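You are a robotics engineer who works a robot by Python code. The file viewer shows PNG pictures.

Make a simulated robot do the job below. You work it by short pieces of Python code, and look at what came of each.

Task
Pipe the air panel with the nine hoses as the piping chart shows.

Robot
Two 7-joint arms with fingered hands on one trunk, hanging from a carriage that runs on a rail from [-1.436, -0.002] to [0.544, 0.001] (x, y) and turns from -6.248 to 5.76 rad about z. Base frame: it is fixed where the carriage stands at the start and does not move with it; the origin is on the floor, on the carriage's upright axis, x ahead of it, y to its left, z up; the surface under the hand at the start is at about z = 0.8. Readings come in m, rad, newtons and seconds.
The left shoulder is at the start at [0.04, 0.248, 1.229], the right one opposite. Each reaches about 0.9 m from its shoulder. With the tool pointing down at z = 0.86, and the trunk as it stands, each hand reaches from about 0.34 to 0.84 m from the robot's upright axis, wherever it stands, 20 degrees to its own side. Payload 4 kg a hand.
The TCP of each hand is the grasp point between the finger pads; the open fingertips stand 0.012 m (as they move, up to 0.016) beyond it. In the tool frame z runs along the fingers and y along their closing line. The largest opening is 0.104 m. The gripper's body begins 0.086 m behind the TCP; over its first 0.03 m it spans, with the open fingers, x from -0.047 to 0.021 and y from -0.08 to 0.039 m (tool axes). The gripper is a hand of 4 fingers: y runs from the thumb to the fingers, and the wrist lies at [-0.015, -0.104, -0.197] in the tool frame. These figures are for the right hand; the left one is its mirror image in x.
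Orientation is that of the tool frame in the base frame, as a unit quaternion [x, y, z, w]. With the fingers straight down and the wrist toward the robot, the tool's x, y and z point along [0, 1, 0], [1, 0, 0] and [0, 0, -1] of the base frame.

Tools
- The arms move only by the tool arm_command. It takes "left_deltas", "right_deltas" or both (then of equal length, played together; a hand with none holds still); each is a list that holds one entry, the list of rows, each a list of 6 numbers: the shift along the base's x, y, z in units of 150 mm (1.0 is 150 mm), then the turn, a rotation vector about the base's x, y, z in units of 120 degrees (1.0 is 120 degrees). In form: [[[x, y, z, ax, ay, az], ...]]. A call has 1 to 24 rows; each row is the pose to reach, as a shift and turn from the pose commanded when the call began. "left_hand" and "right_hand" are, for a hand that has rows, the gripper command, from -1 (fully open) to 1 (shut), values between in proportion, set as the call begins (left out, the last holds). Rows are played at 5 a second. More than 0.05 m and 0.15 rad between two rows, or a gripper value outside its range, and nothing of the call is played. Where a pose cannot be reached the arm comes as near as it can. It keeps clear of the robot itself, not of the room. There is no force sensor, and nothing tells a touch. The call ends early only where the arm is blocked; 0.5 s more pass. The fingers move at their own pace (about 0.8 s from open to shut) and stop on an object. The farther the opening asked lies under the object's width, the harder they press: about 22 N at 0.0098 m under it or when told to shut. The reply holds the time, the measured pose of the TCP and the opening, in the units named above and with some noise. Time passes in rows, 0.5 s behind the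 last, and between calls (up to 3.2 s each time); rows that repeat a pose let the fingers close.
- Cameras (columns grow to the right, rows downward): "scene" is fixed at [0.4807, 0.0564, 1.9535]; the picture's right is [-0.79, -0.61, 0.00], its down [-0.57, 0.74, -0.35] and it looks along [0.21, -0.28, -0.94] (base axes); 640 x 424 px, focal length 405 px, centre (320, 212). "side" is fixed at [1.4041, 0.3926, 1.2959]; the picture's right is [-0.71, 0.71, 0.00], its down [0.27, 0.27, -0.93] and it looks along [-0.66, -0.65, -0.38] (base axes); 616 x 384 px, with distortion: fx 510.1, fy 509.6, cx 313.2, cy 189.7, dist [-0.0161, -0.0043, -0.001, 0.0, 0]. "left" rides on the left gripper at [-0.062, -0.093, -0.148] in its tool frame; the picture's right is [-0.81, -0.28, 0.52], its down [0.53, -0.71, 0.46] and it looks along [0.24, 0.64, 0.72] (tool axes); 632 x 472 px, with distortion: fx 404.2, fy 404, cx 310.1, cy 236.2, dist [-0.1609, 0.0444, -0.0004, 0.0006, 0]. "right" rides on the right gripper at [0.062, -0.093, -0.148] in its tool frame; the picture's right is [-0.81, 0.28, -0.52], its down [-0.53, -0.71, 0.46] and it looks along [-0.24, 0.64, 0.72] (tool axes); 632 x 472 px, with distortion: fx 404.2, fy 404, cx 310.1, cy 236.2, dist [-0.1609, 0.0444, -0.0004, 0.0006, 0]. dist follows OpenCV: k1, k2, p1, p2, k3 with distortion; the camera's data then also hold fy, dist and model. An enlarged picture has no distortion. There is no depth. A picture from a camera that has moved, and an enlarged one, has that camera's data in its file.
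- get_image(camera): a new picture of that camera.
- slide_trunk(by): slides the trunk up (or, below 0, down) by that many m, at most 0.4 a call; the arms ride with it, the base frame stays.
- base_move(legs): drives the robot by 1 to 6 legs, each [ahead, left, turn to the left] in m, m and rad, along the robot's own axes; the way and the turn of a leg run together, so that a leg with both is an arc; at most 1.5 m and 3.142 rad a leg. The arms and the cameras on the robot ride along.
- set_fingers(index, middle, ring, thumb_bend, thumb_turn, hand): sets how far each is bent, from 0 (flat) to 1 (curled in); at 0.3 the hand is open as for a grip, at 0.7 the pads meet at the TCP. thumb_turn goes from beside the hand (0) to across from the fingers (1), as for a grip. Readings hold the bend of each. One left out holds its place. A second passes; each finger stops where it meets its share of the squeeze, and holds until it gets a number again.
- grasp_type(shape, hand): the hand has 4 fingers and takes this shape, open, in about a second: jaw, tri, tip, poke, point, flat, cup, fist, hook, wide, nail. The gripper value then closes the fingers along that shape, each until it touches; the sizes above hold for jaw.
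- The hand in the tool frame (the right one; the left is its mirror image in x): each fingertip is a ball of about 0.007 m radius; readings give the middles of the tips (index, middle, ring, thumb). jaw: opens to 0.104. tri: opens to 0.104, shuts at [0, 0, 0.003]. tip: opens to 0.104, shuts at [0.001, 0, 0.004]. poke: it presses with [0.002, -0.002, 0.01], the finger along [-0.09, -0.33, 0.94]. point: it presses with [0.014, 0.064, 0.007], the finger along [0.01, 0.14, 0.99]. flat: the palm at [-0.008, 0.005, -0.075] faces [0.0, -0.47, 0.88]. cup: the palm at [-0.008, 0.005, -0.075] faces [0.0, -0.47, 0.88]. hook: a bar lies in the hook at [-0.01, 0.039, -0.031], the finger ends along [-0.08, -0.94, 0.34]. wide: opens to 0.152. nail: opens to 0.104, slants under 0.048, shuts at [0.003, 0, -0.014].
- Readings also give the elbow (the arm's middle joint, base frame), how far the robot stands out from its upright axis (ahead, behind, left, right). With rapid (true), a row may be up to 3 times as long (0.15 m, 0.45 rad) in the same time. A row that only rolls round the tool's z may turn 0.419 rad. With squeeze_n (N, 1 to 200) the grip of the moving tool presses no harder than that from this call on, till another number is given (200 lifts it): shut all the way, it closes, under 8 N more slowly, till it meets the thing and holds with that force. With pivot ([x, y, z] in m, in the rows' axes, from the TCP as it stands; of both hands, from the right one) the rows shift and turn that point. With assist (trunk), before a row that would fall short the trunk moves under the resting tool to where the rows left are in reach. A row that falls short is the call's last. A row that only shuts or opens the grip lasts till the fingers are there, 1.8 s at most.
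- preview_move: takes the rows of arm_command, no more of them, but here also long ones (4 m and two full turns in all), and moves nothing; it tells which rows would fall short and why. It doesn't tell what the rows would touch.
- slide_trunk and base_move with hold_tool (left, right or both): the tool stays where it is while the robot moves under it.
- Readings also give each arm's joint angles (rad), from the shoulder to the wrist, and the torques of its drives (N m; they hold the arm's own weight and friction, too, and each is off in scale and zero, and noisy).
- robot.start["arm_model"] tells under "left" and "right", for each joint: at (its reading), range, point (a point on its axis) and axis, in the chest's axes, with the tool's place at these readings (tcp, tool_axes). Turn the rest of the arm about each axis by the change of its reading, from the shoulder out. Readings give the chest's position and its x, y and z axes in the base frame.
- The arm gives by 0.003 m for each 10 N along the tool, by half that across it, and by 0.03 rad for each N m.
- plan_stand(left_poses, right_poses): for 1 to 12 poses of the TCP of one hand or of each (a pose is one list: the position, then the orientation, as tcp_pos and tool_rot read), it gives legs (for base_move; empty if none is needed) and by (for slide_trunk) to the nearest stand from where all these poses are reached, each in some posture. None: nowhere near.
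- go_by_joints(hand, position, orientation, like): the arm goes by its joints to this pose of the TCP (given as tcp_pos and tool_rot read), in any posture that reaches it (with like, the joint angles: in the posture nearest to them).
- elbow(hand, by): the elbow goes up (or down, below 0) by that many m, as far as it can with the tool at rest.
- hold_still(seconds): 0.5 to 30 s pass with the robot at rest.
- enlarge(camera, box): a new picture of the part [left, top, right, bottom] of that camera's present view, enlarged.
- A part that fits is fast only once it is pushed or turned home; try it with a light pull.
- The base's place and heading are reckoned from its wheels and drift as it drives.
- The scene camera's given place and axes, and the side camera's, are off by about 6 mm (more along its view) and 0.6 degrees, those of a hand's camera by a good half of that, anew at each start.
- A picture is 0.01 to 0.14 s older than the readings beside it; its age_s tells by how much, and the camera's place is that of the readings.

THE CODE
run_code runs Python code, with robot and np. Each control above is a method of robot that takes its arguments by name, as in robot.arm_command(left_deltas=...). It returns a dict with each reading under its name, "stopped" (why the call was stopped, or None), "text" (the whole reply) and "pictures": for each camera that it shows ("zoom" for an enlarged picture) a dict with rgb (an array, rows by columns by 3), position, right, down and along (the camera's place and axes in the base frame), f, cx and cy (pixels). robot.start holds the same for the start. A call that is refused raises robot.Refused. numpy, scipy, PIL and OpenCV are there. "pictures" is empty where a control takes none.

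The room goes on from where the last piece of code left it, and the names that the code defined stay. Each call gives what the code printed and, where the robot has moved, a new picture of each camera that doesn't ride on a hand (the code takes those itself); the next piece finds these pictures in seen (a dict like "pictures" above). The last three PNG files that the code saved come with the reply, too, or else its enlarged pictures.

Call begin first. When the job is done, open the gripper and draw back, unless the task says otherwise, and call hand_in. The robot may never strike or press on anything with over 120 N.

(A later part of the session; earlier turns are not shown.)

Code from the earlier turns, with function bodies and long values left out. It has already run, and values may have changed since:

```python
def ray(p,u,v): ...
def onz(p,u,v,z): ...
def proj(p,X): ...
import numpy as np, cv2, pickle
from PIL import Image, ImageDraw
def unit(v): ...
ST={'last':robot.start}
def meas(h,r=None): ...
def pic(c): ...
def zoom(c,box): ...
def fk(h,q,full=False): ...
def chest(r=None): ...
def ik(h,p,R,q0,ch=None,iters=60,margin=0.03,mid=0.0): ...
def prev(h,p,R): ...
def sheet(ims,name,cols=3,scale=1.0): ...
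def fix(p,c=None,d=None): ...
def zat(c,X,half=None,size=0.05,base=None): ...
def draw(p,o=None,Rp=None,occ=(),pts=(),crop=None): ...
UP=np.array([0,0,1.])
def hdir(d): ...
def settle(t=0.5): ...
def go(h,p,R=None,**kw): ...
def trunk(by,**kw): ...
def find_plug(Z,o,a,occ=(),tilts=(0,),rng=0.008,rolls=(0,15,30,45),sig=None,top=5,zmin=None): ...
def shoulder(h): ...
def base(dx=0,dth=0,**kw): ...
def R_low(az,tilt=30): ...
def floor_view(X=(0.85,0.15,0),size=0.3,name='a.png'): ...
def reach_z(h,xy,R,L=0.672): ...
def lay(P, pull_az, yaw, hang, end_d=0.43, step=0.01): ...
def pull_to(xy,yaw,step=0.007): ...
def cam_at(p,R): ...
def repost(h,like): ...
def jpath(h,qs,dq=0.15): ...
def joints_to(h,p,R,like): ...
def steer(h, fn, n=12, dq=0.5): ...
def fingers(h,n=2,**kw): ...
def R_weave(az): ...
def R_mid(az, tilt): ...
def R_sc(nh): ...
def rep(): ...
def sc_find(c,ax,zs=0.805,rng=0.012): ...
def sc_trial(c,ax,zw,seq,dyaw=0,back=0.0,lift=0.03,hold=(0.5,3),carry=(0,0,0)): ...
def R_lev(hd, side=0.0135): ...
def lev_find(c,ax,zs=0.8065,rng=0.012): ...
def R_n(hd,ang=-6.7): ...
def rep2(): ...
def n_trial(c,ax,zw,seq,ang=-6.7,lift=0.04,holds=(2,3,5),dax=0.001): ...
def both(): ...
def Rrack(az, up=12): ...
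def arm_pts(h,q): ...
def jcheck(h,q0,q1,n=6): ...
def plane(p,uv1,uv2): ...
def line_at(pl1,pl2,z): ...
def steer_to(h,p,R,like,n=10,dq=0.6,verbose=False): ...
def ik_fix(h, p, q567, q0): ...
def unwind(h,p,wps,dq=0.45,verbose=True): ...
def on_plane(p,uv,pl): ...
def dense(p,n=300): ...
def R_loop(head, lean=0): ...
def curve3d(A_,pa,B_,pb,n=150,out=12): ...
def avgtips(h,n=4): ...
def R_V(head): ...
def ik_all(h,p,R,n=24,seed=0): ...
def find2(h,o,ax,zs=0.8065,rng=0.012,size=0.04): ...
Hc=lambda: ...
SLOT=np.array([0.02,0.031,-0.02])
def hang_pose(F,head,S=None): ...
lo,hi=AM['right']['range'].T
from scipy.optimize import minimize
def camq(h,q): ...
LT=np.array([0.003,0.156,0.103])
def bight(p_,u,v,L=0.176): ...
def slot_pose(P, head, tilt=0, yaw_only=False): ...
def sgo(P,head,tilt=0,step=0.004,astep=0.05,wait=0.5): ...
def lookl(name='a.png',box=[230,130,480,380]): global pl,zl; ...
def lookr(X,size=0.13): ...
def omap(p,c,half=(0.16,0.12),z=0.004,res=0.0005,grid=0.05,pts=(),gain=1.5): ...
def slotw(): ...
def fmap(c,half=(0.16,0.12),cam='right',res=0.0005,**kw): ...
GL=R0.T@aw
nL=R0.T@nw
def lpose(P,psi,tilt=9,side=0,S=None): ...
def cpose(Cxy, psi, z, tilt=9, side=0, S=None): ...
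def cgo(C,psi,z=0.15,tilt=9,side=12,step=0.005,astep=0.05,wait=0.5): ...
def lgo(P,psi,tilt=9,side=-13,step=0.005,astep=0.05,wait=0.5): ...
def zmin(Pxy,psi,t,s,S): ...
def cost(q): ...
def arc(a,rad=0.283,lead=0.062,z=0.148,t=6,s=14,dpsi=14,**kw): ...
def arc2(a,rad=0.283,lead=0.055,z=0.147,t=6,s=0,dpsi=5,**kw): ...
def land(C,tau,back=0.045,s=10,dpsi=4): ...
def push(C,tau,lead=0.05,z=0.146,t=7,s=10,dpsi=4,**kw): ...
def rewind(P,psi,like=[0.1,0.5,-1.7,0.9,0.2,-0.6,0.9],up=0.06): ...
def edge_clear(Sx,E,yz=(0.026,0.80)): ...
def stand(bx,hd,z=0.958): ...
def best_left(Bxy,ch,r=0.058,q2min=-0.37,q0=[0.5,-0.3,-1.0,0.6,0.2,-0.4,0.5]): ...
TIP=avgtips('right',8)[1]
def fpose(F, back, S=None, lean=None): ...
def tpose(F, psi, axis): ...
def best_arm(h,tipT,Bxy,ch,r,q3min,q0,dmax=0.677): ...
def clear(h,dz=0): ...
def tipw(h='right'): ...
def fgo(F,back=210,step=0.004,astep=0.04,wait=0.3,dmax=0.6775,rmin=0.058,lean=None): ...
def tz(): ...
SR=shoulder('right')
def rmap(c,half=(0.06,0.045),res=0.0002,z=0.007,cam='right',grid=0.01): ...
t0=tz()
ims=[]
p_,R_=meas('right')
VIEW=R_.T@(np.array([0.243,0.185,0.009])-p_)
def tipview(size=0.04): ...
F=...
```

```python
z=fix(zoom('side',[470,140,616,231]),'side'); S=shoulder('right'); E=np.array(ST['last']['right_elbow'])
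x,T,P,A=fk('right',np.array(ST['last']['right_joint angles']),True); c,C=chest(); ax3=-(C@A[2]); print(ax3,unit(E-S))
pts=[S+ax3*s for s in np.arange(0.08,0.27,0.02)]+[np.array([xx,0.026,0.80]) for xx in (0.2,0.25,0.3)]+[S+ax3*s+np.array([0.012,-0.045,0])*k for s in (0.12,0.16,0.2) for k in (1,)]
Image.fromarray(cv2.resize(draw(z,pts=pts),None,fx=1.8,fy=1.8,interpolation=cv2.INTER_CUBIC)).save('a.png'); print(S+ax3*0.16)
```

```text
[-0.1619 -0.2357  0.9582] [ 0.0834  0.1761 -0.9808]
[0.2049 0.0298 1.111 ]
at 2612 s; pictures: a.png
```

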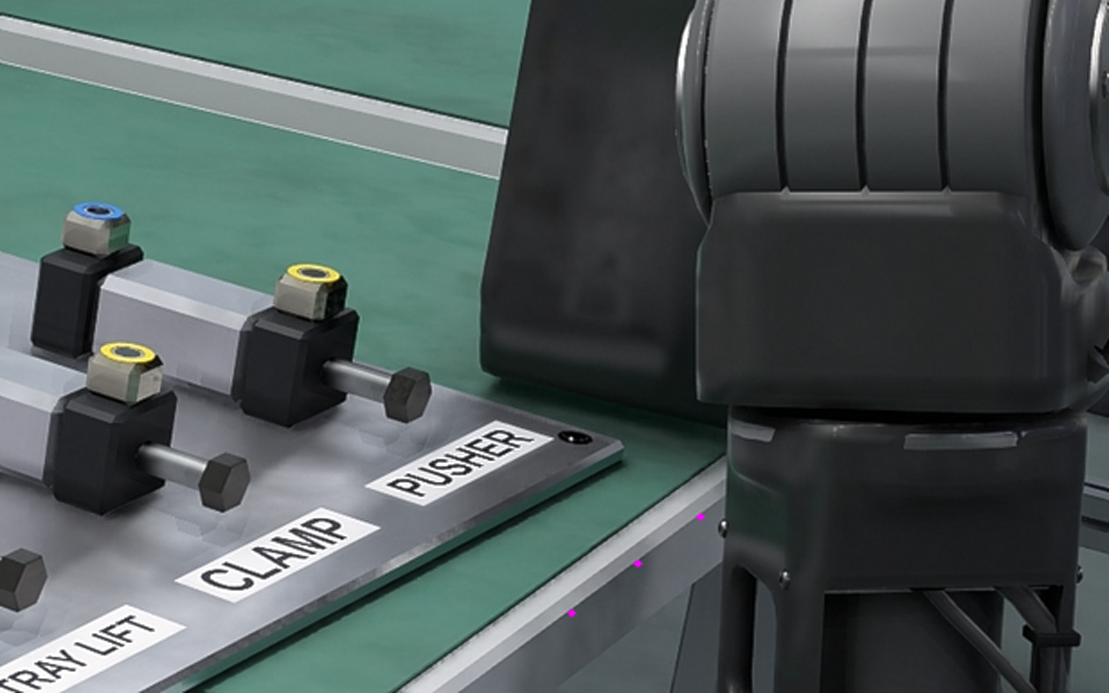

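```python
for hd in (93.5,95,96.4):
    ch=stand(-0.0116,hd,0.9578); out=[]
    for B in [(0.11,0.10),(0.125,0.11),(0.14,0.115),(0.155,0.125),(0.17,0.135)]:
        F=np.array(B)+0.03*hdir(40)[:2]
        zl_,ql_=best_arm('left',LT,np.array(B),ch,0.053,-2.1,[0.5,-0.1,-2.0,0.7,1.0,-0.4,0.5]); zr_,qr_=best_arm('right',TIP,F,ch,0.053,-2.14,[0.2,0.1,-2.0,0.4,0.0,-0.4,0.1],0.678)
        out.append((round(float(zl_)*1000),round(float(zr_)*1000,1)))
    print(hd,out,np.round(ql_,2))
```

```text
93.5 [(-9, 16.1), (-6, 14.4), (-1, 13.2), (3, 12.3), (7, 11.9)] [ 0.39 -0.21 -2.1   0.53  1.32 -0.41  0.43]
95 [(3, 12.8), (6, 11.5), (10, 10.5), (14, 10.2), (18, 10.3)] [ 0.42 -0.21 -2.1   0.58  1.36 -0.46  0.43]
96.4 [(16, 11.4), (18, 10.6), (22, 9.7), (25, 9.5), (29, 9.7)] [ 0.46 -0.21 -2.1   0.62  1.39 -0.52  0.43]
at 2612 s; pictures: none, as the robot has not moved
```

```python
PL=dict(o=None,ax=None)
def plug_now(o,ax,size=0.04,tilts=(0,),rng=0.012,flat=True):
    z=zat('right',np.array(o)-np.array(ax)*0.013,size=size); o1,Q,s=find_plug(z,np.array(o,float),np.array(ax,float),(),tilts=tilts,rng=rng)[:3]
    o2=onz(z,*proj(z,o1),0.0072) if flat else o1; a=Q[:,2]; hd=np.degrees(np.arctan2(a[1],a[0]))%360; PL.update(o=o2,ax=hdir(hd),hd=hd)
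    print('plug',np.round(o1,4),np.round(o2,4),'hd',round(hd,1),'rise',round(np.degrees(np.arcsin(a[2])),1),'score',round(s,2)); return draw(z,o1,Q,pts=[tipw()])
r=fgo([0.226,0.172,0.024],215,step=0.003); r=fgo([0.222,0.185,0.028],215,step=0.003)
a=plug_now([0.202,0.143,0.007],hdir(228)); sheet([a,rmap((0.215,0.155))],'a.png',cols=2)
```

```text
plug [0.2086 0.1468 0.0082] [0.2083 0.147  0.0072] hd 222.1 rise -3.1 score 0.66
at 2615 s; pictures: scene, side, a.png
```

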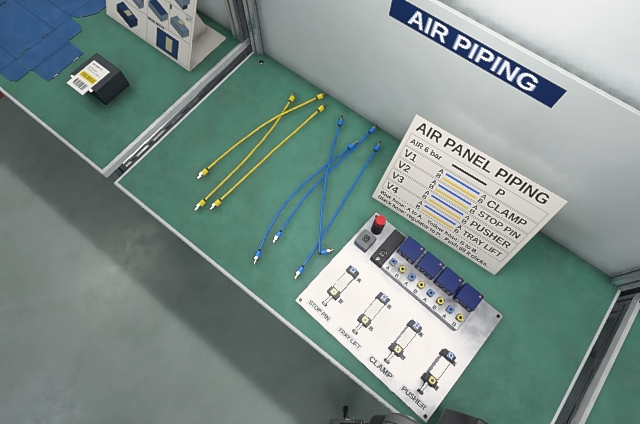

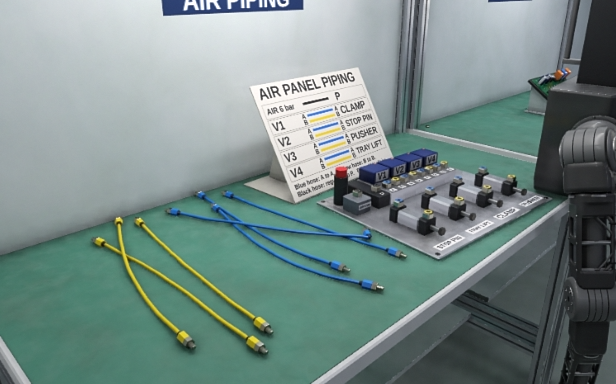

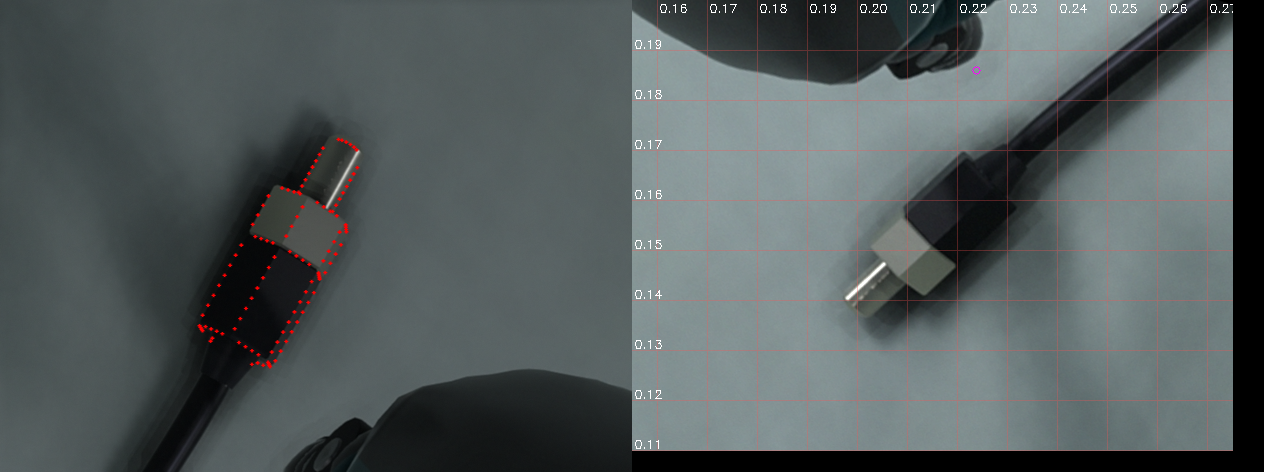

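```python
def press_pt(back=0.038,side=0.001,hd=None):
    hd=PL['hd'] if hd is None else hd; return PL['o']-PL['ax']*0.033-hdir(hd)*(back-0.033)+hdir(hd+90)*side
F=press_pt(); F[2]=0.024; fgo(F,215,step=0.003); F[2]=0.0175; fgo(F,215,step=0.002); F[2]=0.014; fgo(F,215,step=0.0007); ims=[tipview()]; print(np.round(tipw(),4))
for i in range(8):
    F=F+hdir(210)*0.009; r=fgo(F,215,step=0.001,dmax=0.6787); print(np.round(tipw(),4),tz(),clear('right'),r['right_joint angles'][3]); ims.append(tipview())
    if tz()<t0-0.0015 or clear('right')<0.057: break
sheet(ims,'a.png',cols=3,scale=0.7)
```

```text
[0.2368 0.1731 0.0142]
[0.2302 0.1684 0.0135] 0.9564999999999999 0.0691 0.424
[0.2232 0.1645 0.0143] 0.9564999999999999 0.0684 0.445
[0.2142 0.1576 0.0146] 0.9564999999999999 0.0687 0.449
[0.2072 0.1541 0.0135] 0.9564999999999999 0.0689 0.445
[0.1992 0.1515 0.0137] 0.9564999999999999 0.066 0.438
[0.1913 0.1455 0.0139] 0.9564999999999999 0.0664 0.442
[0.182  0.1407 0.0144] 0.9564999999999999 0.0646 0.443
[0.177  0.1365 0.0127] 0.9564999999999999 0.0629 0.433
at 2644 s; pictures: scene, side, a.png
```

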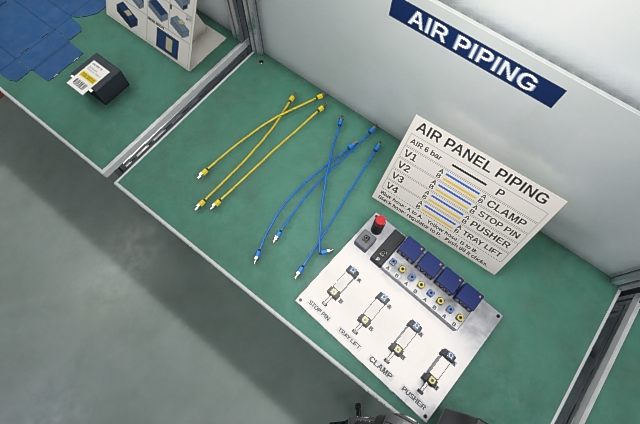

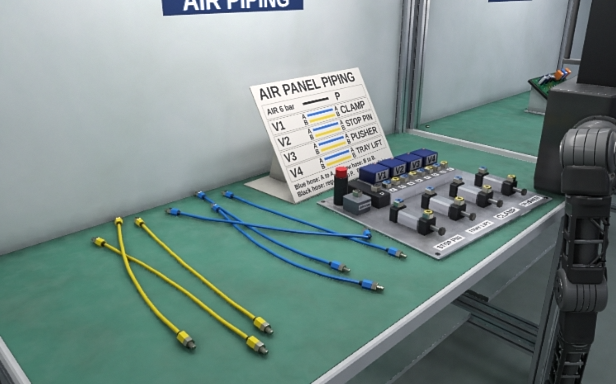

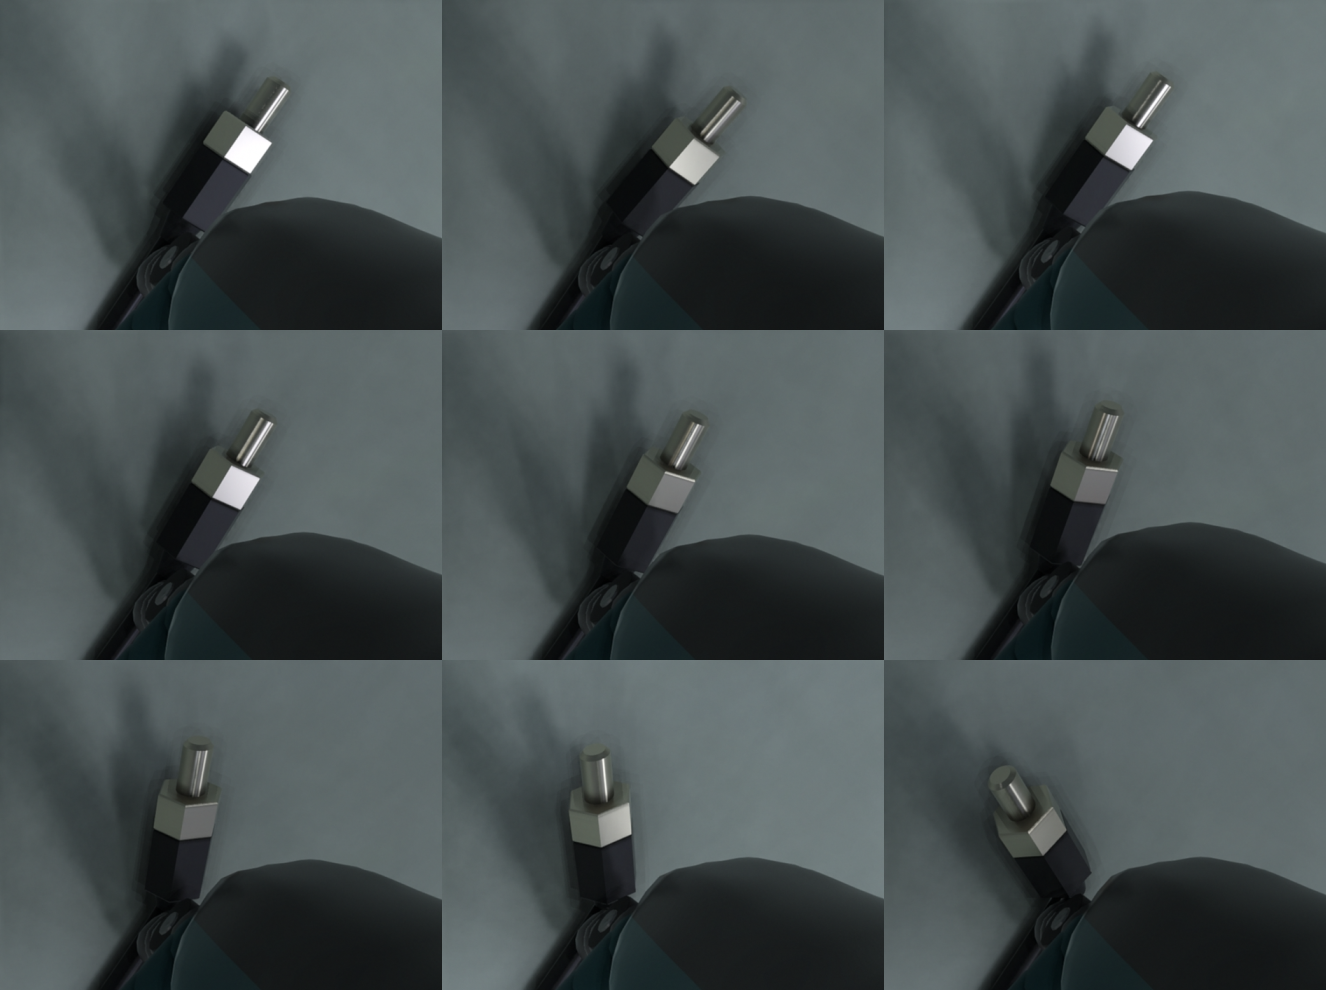

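```python
z=tipview(); best=None; T=tipw(); J=np.r_[T[:2]+hdir(222)[:2]*0.005,0.0035]
for hd in (255,275,295):
    for el in (20,35,50):
        a=hdir(hd)*np.cos(np.radians(el))+UP*np.sin(np.radians(el)); o1,Q,s=find_plug(z,J+a*0.033,a,(),rng=0.005,rolls=(0,20,40),top=3)[:3]
        if best is None or s>best[2]: best=(o1,Q,s)
o1,Q,s=best; a=Q[:,2]; print(o1,np.degrees(np.arctan2(a[1],a[0]))%360,np.degrees(np.arcsin(a[2])),s,'joint',o1-a*0.033,T)
Image.fromarray(draw(z,o1,Q,pts=[T])).save('a.png')
```

```text
[0.179  0.1049 0.0195] 298.417206763213 25.757413508535056 0.7817640147016789 joint [0.1649 0.1311 0.0051] [0.177  0.1365 0.0127]
at 2644 s; pictures: a.png
```

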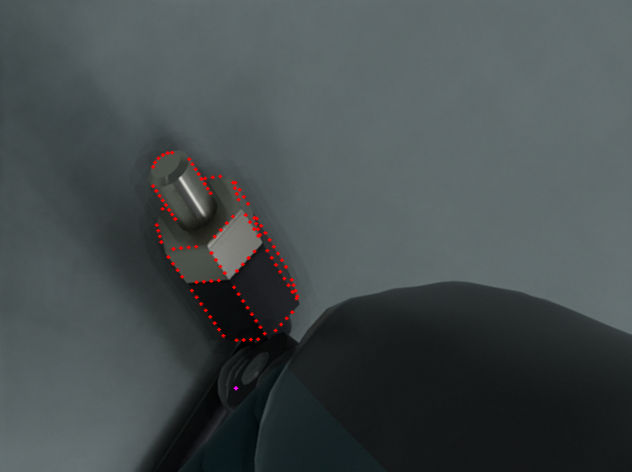

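```python
fgo([0.177,0.1365,0.02],215,step=0.001); fgo([0.185,0.15,0.03],215,step=0.003)
a=plug_now([0.181,0.102,0.007],hdir(298)); J=PL['o']-PL['ax']*0.033; print('joint',J); ims=[a]
def around(ang,rad,z): 
    P=J+hdir(ang)*rad; P[2]=z; r=fgo(P,215,step=0.002,wait=0)
    if clear('right')<0.054: raise RuntimeError('clear %.4f'%clear('right'))
h0=PL['hd']; around(h0+45,0.03,0.028); around(h0+45,0.03,0.0135)
for ang in np.arange(h0+35,232,-12): around(ang,0.03,0.0135)
around(232,0.03,0.0135); print(clear('right'),tz()); around(245,0.032,0.015); around(245,0.032,0.028); fgo([0.175,0.155,0.03],215,step=0.004)
ims.append(plug_now(J+hdir(203)*0.033,hdir(203))); ims.append(rmap((0.165,0.125))); sheet(ims,'a.png',cols=3,scale=0.8)
```

```text
plug [0.182  0.0999 0.0083] [0.1816 0.1    0.0072] hd 301.5 rise -0.1 score 0.75
joint [0.1644 0.1281 0.0072]
0.0586 0.9564999999999999
plug [0.1321 0.1181 0.0043] [0.1336 0.1177 0.0072] hd 206.8 rise 7.8 score 0.22
at 2673 s; pictures: scene, side, a.png
```

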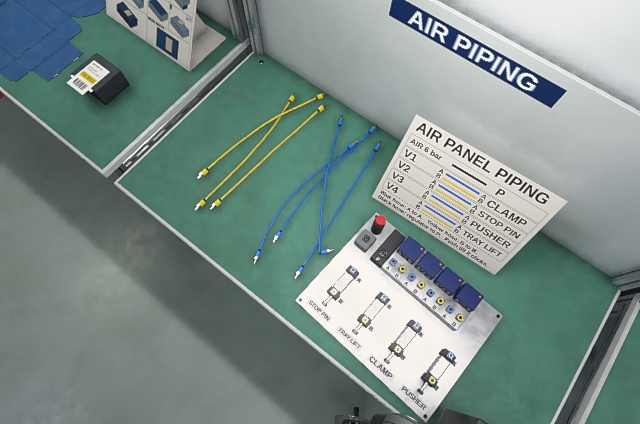

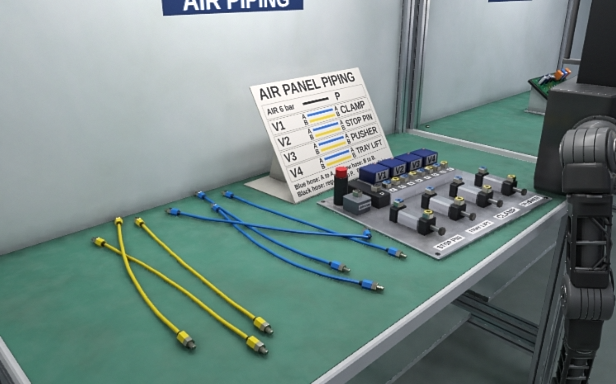

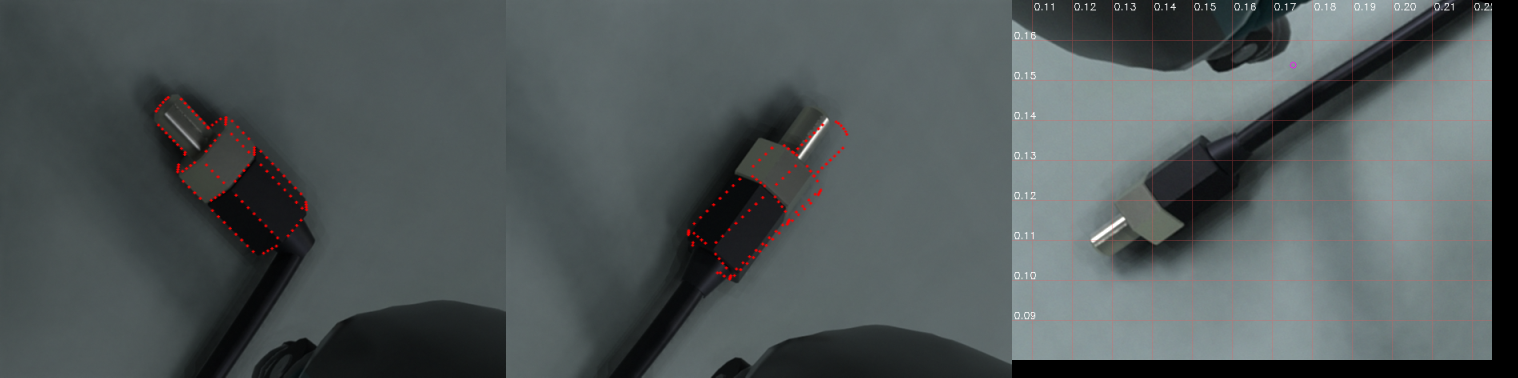

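```python
fgo([0.20,0.19,0.03],215,step=0.004); trunk(0.02); r=base(0,-2.3); print(r['robot x, y, heading'],tz(),shoulder('left'),shoulder('right'),clear('left'),clear('right'))
DZ=tz()-0.9565
def left_to(F,psi,axis,step=0.005,astep=0.04,wait=0.5,DZ=0):
    p,R,d=tpose(np.array(F)+UP*DZ,psi,axis); q,e=ik('left',p,R,ST['last']['left_joint angles'])
    if d>0.675: raise RuntimeError('far %.3f'%d)
    r=go('left',p,R,step=step,astep=astep)
    if r is None or r['bad']: raise RuntimeError('arm')
    settle(wait); print('d',round(d,3),'clear',clear('left',DZ),'tz',round(tz(),4),r['left_joint angles']); return r
left_to([0.05,0.18,0.05],190,[0.4,-0.03,-1],DZ=DZ)
left_to([0.10,0.14,0.04],190,[0.55,-0.03,-1],DZ=DZ,wait=3)
pr=fix(pic('right')); pl=fix(pic('left')); p,R=meas('left'); M=[p+R@(SLOT+GL*0.176),slotw()]
sheet([draw(pr,pts=M),draw(pl,pts=M)],'a.png',cols=2)
```

```text
[-0.0073, -0.0022, 1.642] 0.9754999999999999 [-0.2618  0.0219  0.9756] [0.2336 0.0569 0.9756] 0.1103 0.0746
d 0.583 clear 0.0699 tz 0.9755 [0.536, 0.272, -1.983, 1.258, 0.541, -0.564, -0.45]
d 0.602 clear 0.0507 tz 0.9755 [0.403, 0.236, -1.936, 1.145, 0.419, -0.4, -0.414]
at 2692 s; pictures: scene, side, a.png
```

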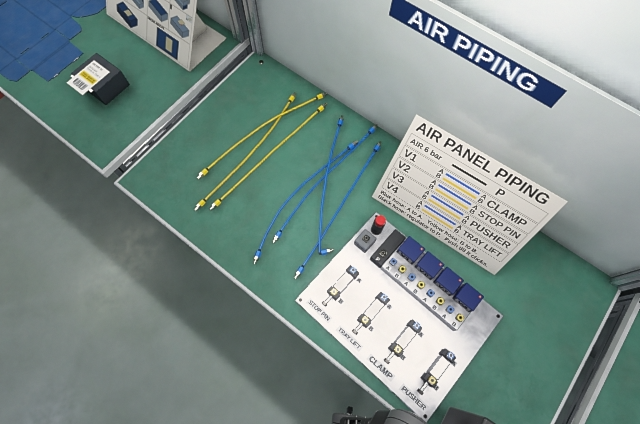

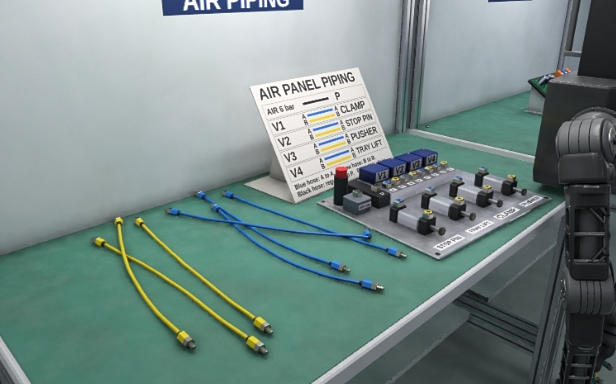

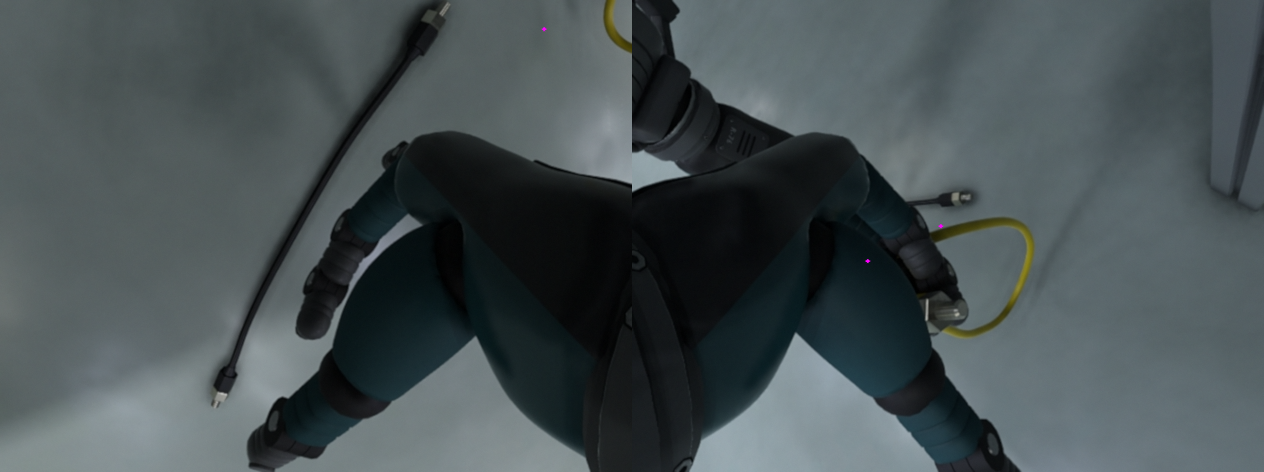

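```python
print(bight(pl,392,275),slotw())
left_to([0.03,0.22,0.07],190,[0.25,-0.03,-1],DZ=DZ,step=0.008)
LT2=SLOT+GL*0.176
def best_left2(Bxy,ch,r,q3,psi,q0,dmax=0.6755):
    c,C=ch
    def full(v): return np.r_[v[:2],q3,v[2:]]
    def f(v):
        x,T,P,A=fk('left',full(v),True); return c+C@(x+T@LT2),c+C@P[1],c+C@P[3],c+C@P[5],C@T
    def yaw(v):
        l=f(v)[4]@np.cross(GL,nL); return l@hdir(psi)
    cons=[{'type':'eq','fun':lambda v:np.r_[f(v)[0][:2]-Bxy,yaw(v)]},{'type':'ineq','fun':lambda v:edge_clear(f(v)[1],f(v)[2])-r},{'type':'ineq','fun':lambda v:dmax-np.linalg.norm(f(v)[3]-f(v)[1])}]
    b=[x for i,x in enumerate(zip(lo+0.3,hi-0.3)) if i!=2]; b[1]=(-0.3,2); b[2]=(0.3,2)
    s=minimize(lambda v:f(v)[0][2],np.delete(q0,2),bounds=b,constraints=cons,method='SLSQP'); o=f(s.x)
    return full(s.x),o
ch=(chest()[0]-UP*DZ,chest()[1]); print(ch[0])
for q3 in (-1.9,-2.1,-2.25):
    for psi in (-30,-15,0):
        q,o=best_left2(np.array([0.143,0.12]),ch,0.053,q3,psi,np.array([0.4,-0.2,q3,0.55,1.3,-0.4,1.8])); print(q3,psi,np.round(q,2),'z',round(o[0][2],4),'axis',np.round(o[4]@GL,2),'n',np.round(o[4]@nL,2),'wr',np.round(o[3],3))
```

```text
[0.0155 0.1306 0.0386] [0.0151 0.1426 0.2142]
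d 0.575 clear 0.0841 tz 0.9755 [0.644, 0.223, -1.991, 1.306, 0.661, -0.763, -0.475]
[-0.0115 -0.0005  0.9562]
-1.9 -30 [ 0.39 -0.19 -1.9   0.51  1.5  -0.53  1.02] z 0.0123 axis [ 0.32 -0.21 -0.92] n [ 0.8  -0.45  0.39] wr [0.009 0.217 0.375]
-1.9 -15 [ 0.39 -0.19 -1.9   0.51  1.5  -0.52  1.31] z 0.0123 axis [ 0.32 -0.21 -0.92] n [ 0.91 -0.19  0.36] wr [0.009 0.217 0.375]
-1.9 0 [ 0.39 -0.19 -1.9   0.51  1.49 -0.51  1.6 ] z 0.0123 axis [ 0.31 -0.22 -0.93] n [0.95 0.07 0.3 ] wr [0.009 0.217 0.375]
-2.1 -30 [ 0.41 -0.17 -2.1   0.58  1.46 -0.37  1.21] z 0.0002 axis [ 0.34 -0.13 -0.93] n [ 0.8  -0.49  0.36] wr [0.004 0.185 0.368]
-2.1 -15 [ 0.41 -0.17 -2.1   0.58  1.45 -0.36  1.51] z 0.0002 axis [ 0.33 -0.13 -0.94] n [ 0.91 -0.23  0.35] wr [0.004 0.185 0.368]
-2.1 0 [ 0.41 -0.17 -2.1   0.58  1.43 -0.35  1.8 ] z 0.0002 axis [ 0.32 -0.14 -0.94] n [0.95 0.05 0.32] wr [0.004 0.185 0.368]
-2.25 -30 [ 0.42 -0.19 -2.25  0.59  1.41 -0.27  1.38] z -0.0071 axis [ 0.34 -0.08 -0.94] n [ 0.8  -0.5   0.34] wr [0.001 0.165 0.363]
-2.25 -15 [ 0.42 -0.19 -2.25  0.59  1.39 -0.26  1.68] z -0.0071 axis [ 0.34 -0.08 -0.94] n [ 0.91 -0.24  0.35] wr [0.001 0.165 0.363]
-2.25 0 [ 0.42 -0.19 -2.25  0.58  1.42 -0.25  1.93] z -0.0071 axis [ 0.33 -0.1  -0.94] n [0.94 0.03 0.33] wr [-0.     0.168  0.362]
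at 2700 s; pictures: scene, side
```

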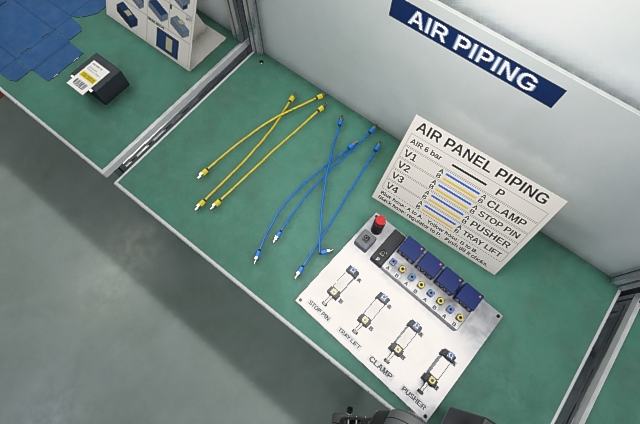

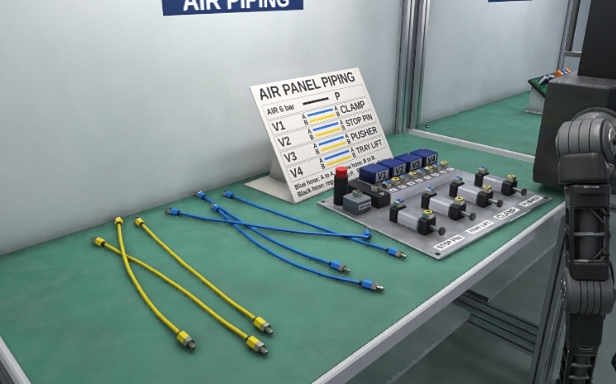

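```python
trunk(0.025); DZ=tz()-0.9565; print(DZ)
p,R,d=tpose([0.04,0.24,0.06+DZ],-10,[0.25,-0.05,-1]); 
for s in ([0.6,0.0,-2.2,1.1,-1.9,0.5,-1.5],):
    ql,e=ik('left',p,R,s); print(np.round(ql,2),e,d,arm_pts('left',ql))
q0=np.array(ST['last']['left_joint angles']); jcheck('left',q0,ql,6); print(meas('right')[0],arm_pts('right',np.array(ST['last']['right_joint angles'])))
```

```text
0.04399999999999993
[ 0.74  0.15 -2.1   1.14 -2.08  0.5  -1.09] 0.0001345598875538609 0.6028394917298318 (array([-0.3 ,  0.23,  0.75]), array([-0.07,  0.27,  0.49]))
[-0.05  0.22  0.28] elb [-0.32  0.2   0.74] wr [-0.05  0.22  0.51]
[0.01 0.31 0.3 ] elb [-0.31  0.21  0.74] wr [-0.05  0.23  0.5 ]
[0.08 0.33 0.34] elb [-0.31  0.21  0.74] wr [-0.06  0.24  0.5 ]
[0.12 0.29 0.36] elb [-0.31  0.22  0.74] wr [-0.06  0.25  0.49]
[0.1  0.24 0.34] elb [-0.3   0.22  0.75] wr [-0.06  0.26  0.49]
[0.03 0.24 0.29] elb [-0.3   0.23  0.75] wr [-0.07  0.27  0.49]
[0.2861 0.2083 0.1444] (array([0.3 , 0.14, 0.69]), array([0.22, 0.15, 0.35]))
at 2704 s; pictures: scene, side
```

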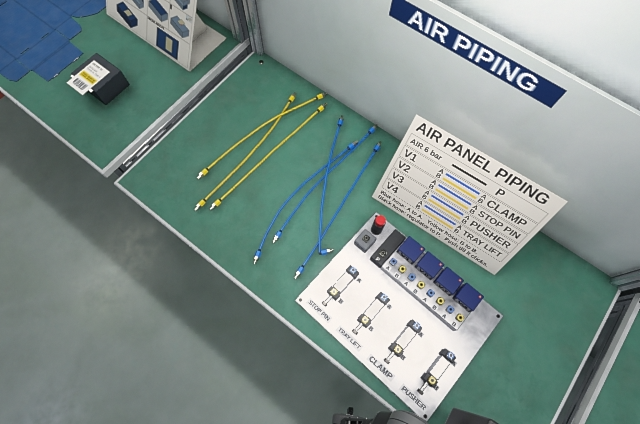

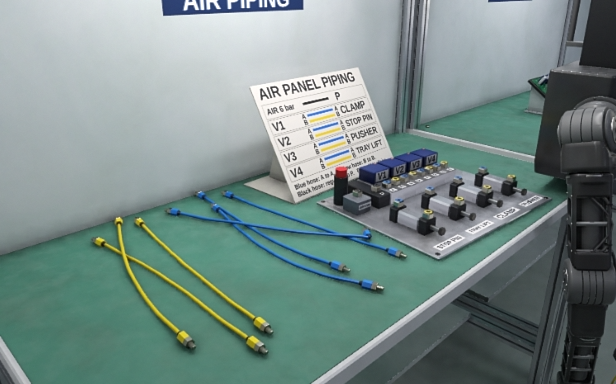

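```python
left_to([-0.12,0.32,0.08],190,[0.1,0.1,-1],DZ=DZ,step=0.01)
p,R,d=tpose([-0.10,0.32,0.08+DZ],-10,[0.2,0.0,-1]); ql,e=ik('left',p,R,[0.8,0.3,-2.15,1.2,-2.1,0.6,-1.1]); print(np.round(ql,2),e)
r=joints_to('left',p,R,ql); print(r['left_joint angles'],r['stopped'],tz(),clear('left',DZ))
fingers('left',2,thumb_bend=0.25)
left_to([0.04,0.22,0.06],-10,[0.28,-0.08,-1],DZ=DZ,step=0.008)
left_to([0.09,0.15,0.03],-10,[0.34,-0.14,-1],DZ=DZ,wait=3)
pr=fix(pic('right')); pl=fix(pic('left')); p,R=meas('left'); M=[p+R@LT2,slotw()]
sheet([draw(pr,pts=M),draw(pl,pts=M)],'a.png',cols=2)
```

```text
d 0.555 clear 0.0985 tz 1.0005 [0.771, 0.426, -2.023, 1.398, 0.585, -0.796, -0.494]
[ 0.89  0.41 -2.12  1.26 -1.92  0.47 -1.33] 5.169949708840261e-05
[0.874, 0.414, -2.101, 1.258, -1.909, 0.483, -1.356] None 1.0005 0.1106
d 0.6 clear 0.0918 tz 1.0005 [0.707, 0.187, -2.072, 1.157, -2.046, 0.492, -1.154]
d 0.628 clear 0.0732 tz 1.0005 [0.559, 0.068, -2.075, 0.97, -1.969, 0.405, -1.246]
at 2731 s; pictures: scene, side, a.png
```

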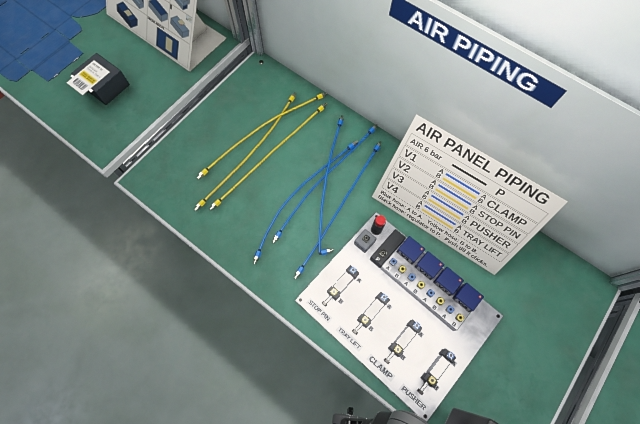

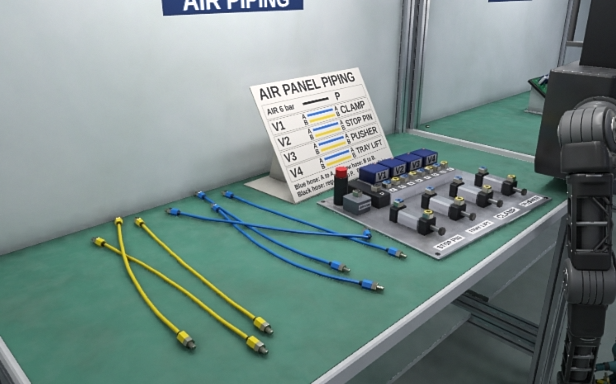

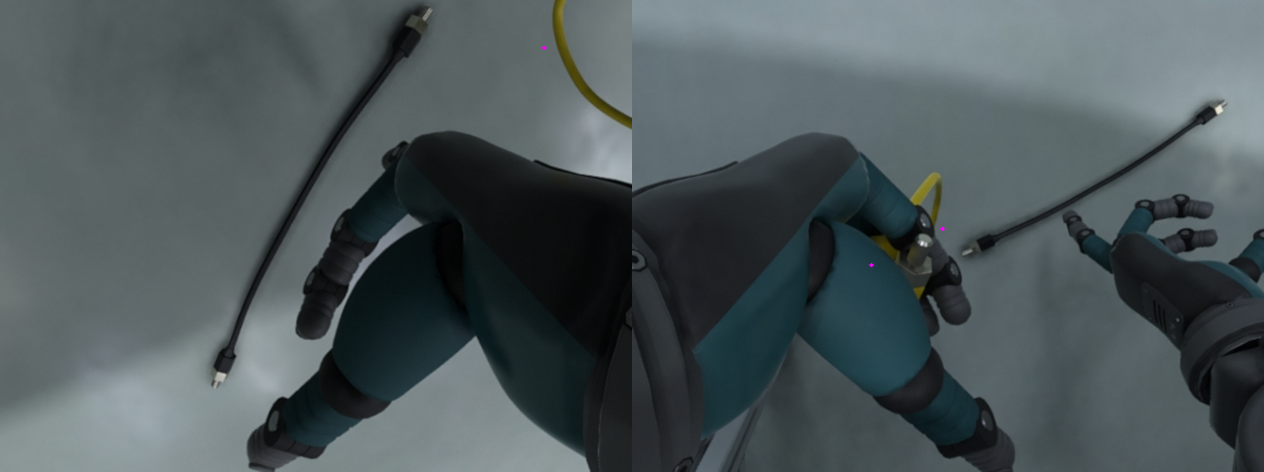

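```python
def lsolve(F,psi=-10,dmax=0.675,rcap=0.062):
    c,C=chest(); c=np.r_[c[:2],tz()+0.0013]; qn=np.array(ST['last']['left_joint angles']); q3=qn[2]
    def full(v): return np.r_[v[:2],q3,v[2:]]
    def f(v):
        x,T,P,A=fk('left',full(v),True); return c+C@(x+T@LT2),c+C@P[1],c+C@P[3],c+C@P[5],C@T
    a0=unit([0.33,-0.13,-0.94])
    cons=[{'type':'eq','fun':lambda v:np.r_[f(v)[0]-F,(f(v)[4]@np.cross(GL,nL))@hdir(psi)]},{'type':'ineq','fun':lambda v:dmax-np.linalg.norm(f(v)[3]-f(v)[1])}]
    b=[x for i,x in enumerate(zip(lo+0.2,hi-0.2)) if i!=2]; b[1]=(-0.3,2); b[2]=(0.3,2)
    def cost(v):
        o=f(v); return 1e3*max(0,rcap-edge_clear(o[1],o[2]))**2*10+np.sum((o[4]@GL-a0)**2)*5
    s=minimize(cost,np.delete(qn,2),bounds=b,constraints=cons,method='SLSQP'); o=f(s.x)
    return o[4],edge_clear(o[1],o[2]),np.linalg.norm(o[0]-F),full(s.x)
def lto(F,psi=-10,step=0.002,wait=0.5,rmin=0.051,v=True):
    F=np.array(F,float); R,cl,e,q=lsolve(F,psi)
    if e>0.001 or cl<rmin: raise RuntimeError('lsolve e %.4f clear %.4f'%(e,cl))
    r=go('left',F-R@LT2,R,step=step,astep=0.02)
    if r is None or r['bad']: raise RuntimeError('arm')
    if wait: settle(wait)
    if v: print(np.round(F,4),'pred',round(cl,4),'clear',clear('left'),'tz',round(tz(),4),'axis',np.round(R@GL,2),r['left_joint angles'],r['left_joint torques'][:2])
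    return r
trunk(-0.024); trunk(0.9565-tz()); print(tz(),clear('left'),clear('right')); SR=shoulder('right'); SR[2]=tz()+0.0015; t0=tz()
for F in ([0.09,0.12,0.02],[0.095,0.095,0.01],[0.105,0.092,0.003],[0.125,0.107,0.003],[0.147,0.122,0.003],[0.147,0.122,-0.003]):
    R,cl,e,q=lsolve(np.array(F)); print(F,round(cl,4),round(e,4),np.round(R@GL,2),np.round(q,2))
```

```text
0.9564999999999999 0.073 0.0696
[0.09, 0.12, 0.02] 0.0656 0.0 [ 0.33 -0.13 -0.94] [ 0.5   0.07 -2.09  0.96 -2.05  0.37 -1.2 ]
[0.095, 0.095, 0.01] 0.0608 0.0 [ 0.3  -0.19 -0.93] [ 0.47 -0.01 -2.09  0.82 -1.82  0.41 -1.39]
[0.105, 0.092, 0.003] 0.0568 0.0 [ 0.29 -0.21 -0.93] [ 0.44 -0.09 -2.09  0.69 -1.7   0.43 -1.51]
[0.125, 0.107, 0.003] 0.0554 0.0 [ 0.31 -0.18 -0.94] [ 0.42 -0.13 -2.09  0.64 -1.69  0.4  -1.53]
[0.147, 0.122, 0.003] 0.0527 0.0 [ 0.33 -0.13 -0.93] [ 0.4  -0.18 -2.09  0.57 -1.7   0.36 -1.55]
[0.147, 0.122, -0.003] 0.0491 0.0 [ 0.33 -0.11 -0.94] [ 0.38 -0.19 -2.09  0.54 -1.7   0.33 -1.57]
at 2734 s; pictures: scene, side
```

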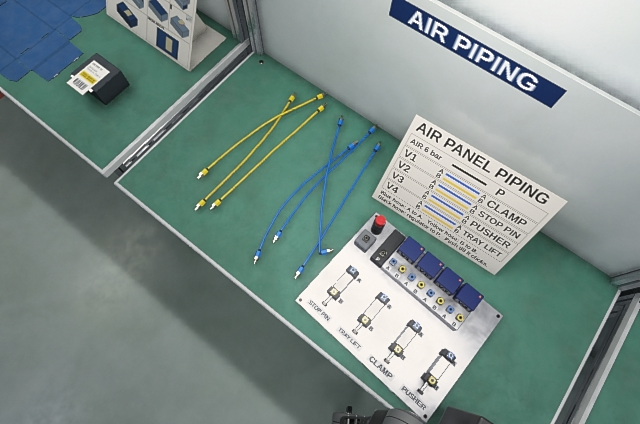

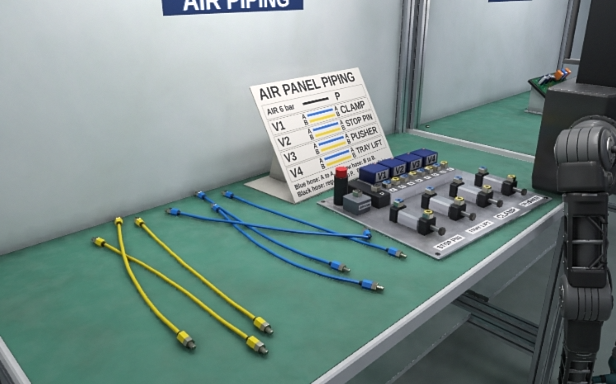

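```python
lto([0.09,0.12,0.02]); lto([0.10,0.095,0.012],wait=2)
fgo([0.178,0.158,0.028],200,step=0.003); print(clear('right'),tz())
def both(c=(0.125,0.11,0.01),size=0.06):
    a=zat('right',c,size=size); b=zat('left',c,size=size); p,R=meas('left'); M=[p+R@LT2]
    return a,b,[draw(a,pts=M),draw(b,pts=M)]
a,b,ims=both(); sheet(ims+[pic('right'),pic('left')],'a.png',cols=2)
```

```text
[0.09 0.12 0.02] pred 0.0656 clear 0.0642 tz 0.9565 axis [ 0.33 -0.13 -0.94] [0.485, 0.082, -2.037, 0.963, -2.056, 0.4, -1.236] [5.73, -2.65]
[0.1   0.095 0.012] pred 0.0597 clear 0.0579 tz 0.9565 axis [ 0.29 -0.22 -0.93] [0.436, -0.028, -1.995, 0.771, -1.791, 0.485, -1.492] [5.8, -4.07]
0.0636 0.9564999999999999
at 2747 s; pictures: scene, side, a.png
```

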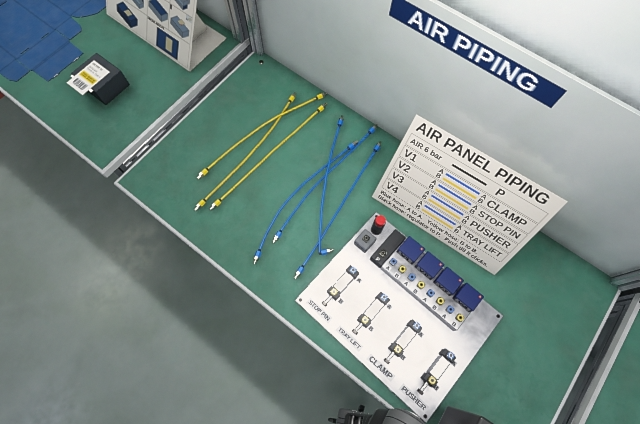

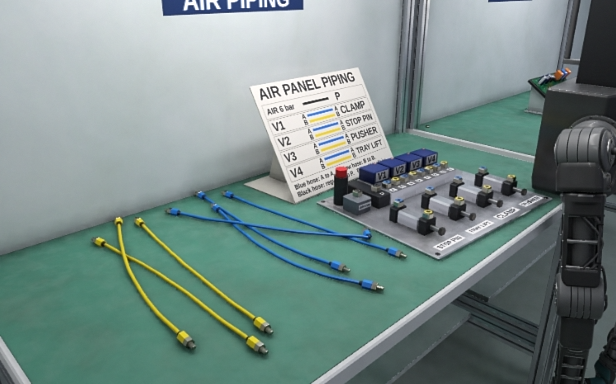

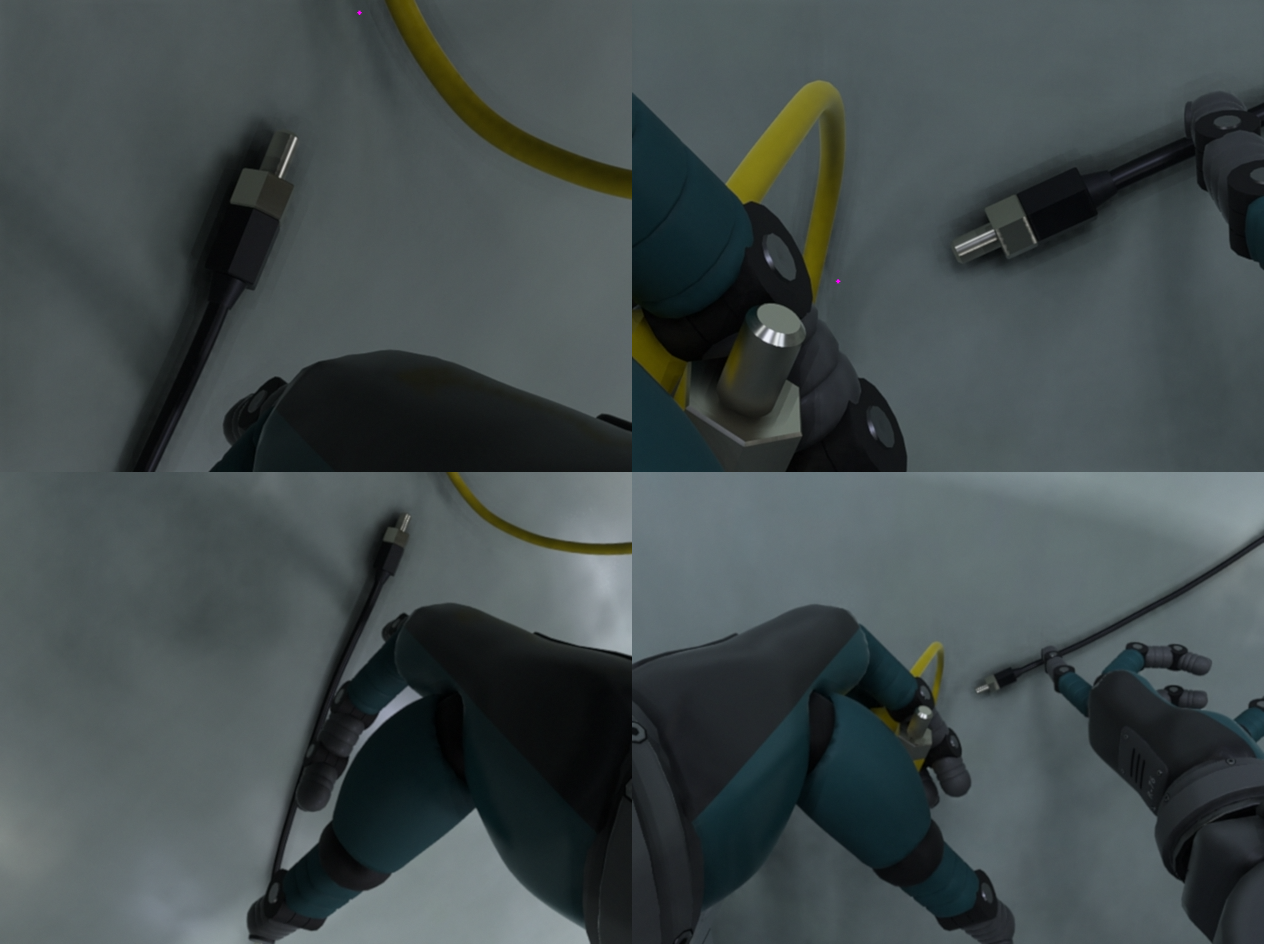

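```python
def ymask(p):
    im=p['rgb'].astype(float); return ((im[...,0]-im[...,2]>25)&(im[...,1]-im[...,2]>20)&(im[...,0]>0.85*im[...,1])).astype(np.uint8)
def ridge(p,minr=3):
    m=ymask(p); d=cv2.distanceTransform(np.pad(m,20,mode='edge'),cv2.DIST_L2,5)[20:-20,20:-20]; d=cv2.GaussianBlur(d,(0,0),1.2)
    k=(d>=cv2.dilate(d,np.ones((1,5))) )|(d>=cv2.dilate(d,np.ones((5,1)))); lap=cv2.Laplacian(d,cv2.CV_32F)
    v,u=np.nonzero(k&(d>minr)&(lap<-0.25)); return np.c_[u,v].astype(float),d
def bight3d(a,b,zr=(-0.005,0.05)):
    P,_=ridge(a); _,db=ridge(b); out=[]
    for u,v in P[::6]:
        o,d=ray(a,u,v); zs=np.arange(zr[0],zr[1],0.0005); X=o+d*((zs-o[2])/d[2])[:,None]; uv=proj(b,X).round().astype(int)
        ok=(uv[:,0]>=0)&(uv[:,0]<db.shape[1])&(uv[:,1]>=0)&(uv[:,1]<db.shape[0]); s=np.zeros(len(zs)); s[ok]=db[uv[ok,1],uv[ok,0]]
        pk=[i for i in range(1,len(s)-1) if s[i]>4 and s[i]>=s[i-1] and s[i]>s[i+1]]
        if pk: out.append(X[pk[0]])
    out=np.array(out); return out[np.argsort(out[:,1])] if len(out) else out
X=bight3d(a,b); print(np.round(X[::4],4))
print(plug_now([0.137,0.1145,0.007],hdir(216)).shape)
o1,Q,s=find_plug(b,PL['o'],PL['ax'],(),rng=0.01)[:3]; print('left cam',o1,onz(b,*proj(b,o1),0.0072),s)
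```

```text
[[ 0.0929  0.0961  0.0145]
 [ 0.0916  0.1007  0.0155]
 [ 0.0917  0.107   0.017 ]
 [ 0.0758  0.1174 -0.004 ]
 [ 0.0776  0.1238  0.0015]
 [ 0.0793  0.1295  0.0075]
 [ 0.0801  0.133   0.0115]
 [ 0.0813  0.1382  0.0195]
 [ 0.0821  0.1426  0.027 ]
 [ 0.0827  0.1461  0.034 ]
 [ 0.0831  0.149   0.041 ]
 [ 0.0837  0.1515  0.048 ]]
plug [0.1363 0.1159 0.0063] [0.1367 0.1157 0.0072] hd 215.2 rise -1.4 score 0.69
(472, 632, 3)
left cam [0.1382 0.1126 0.008 ] [0.1384 0.1124 0.0072] 0.7786229453232918
at 2747 s; pictures: 3508_zoom.png
```

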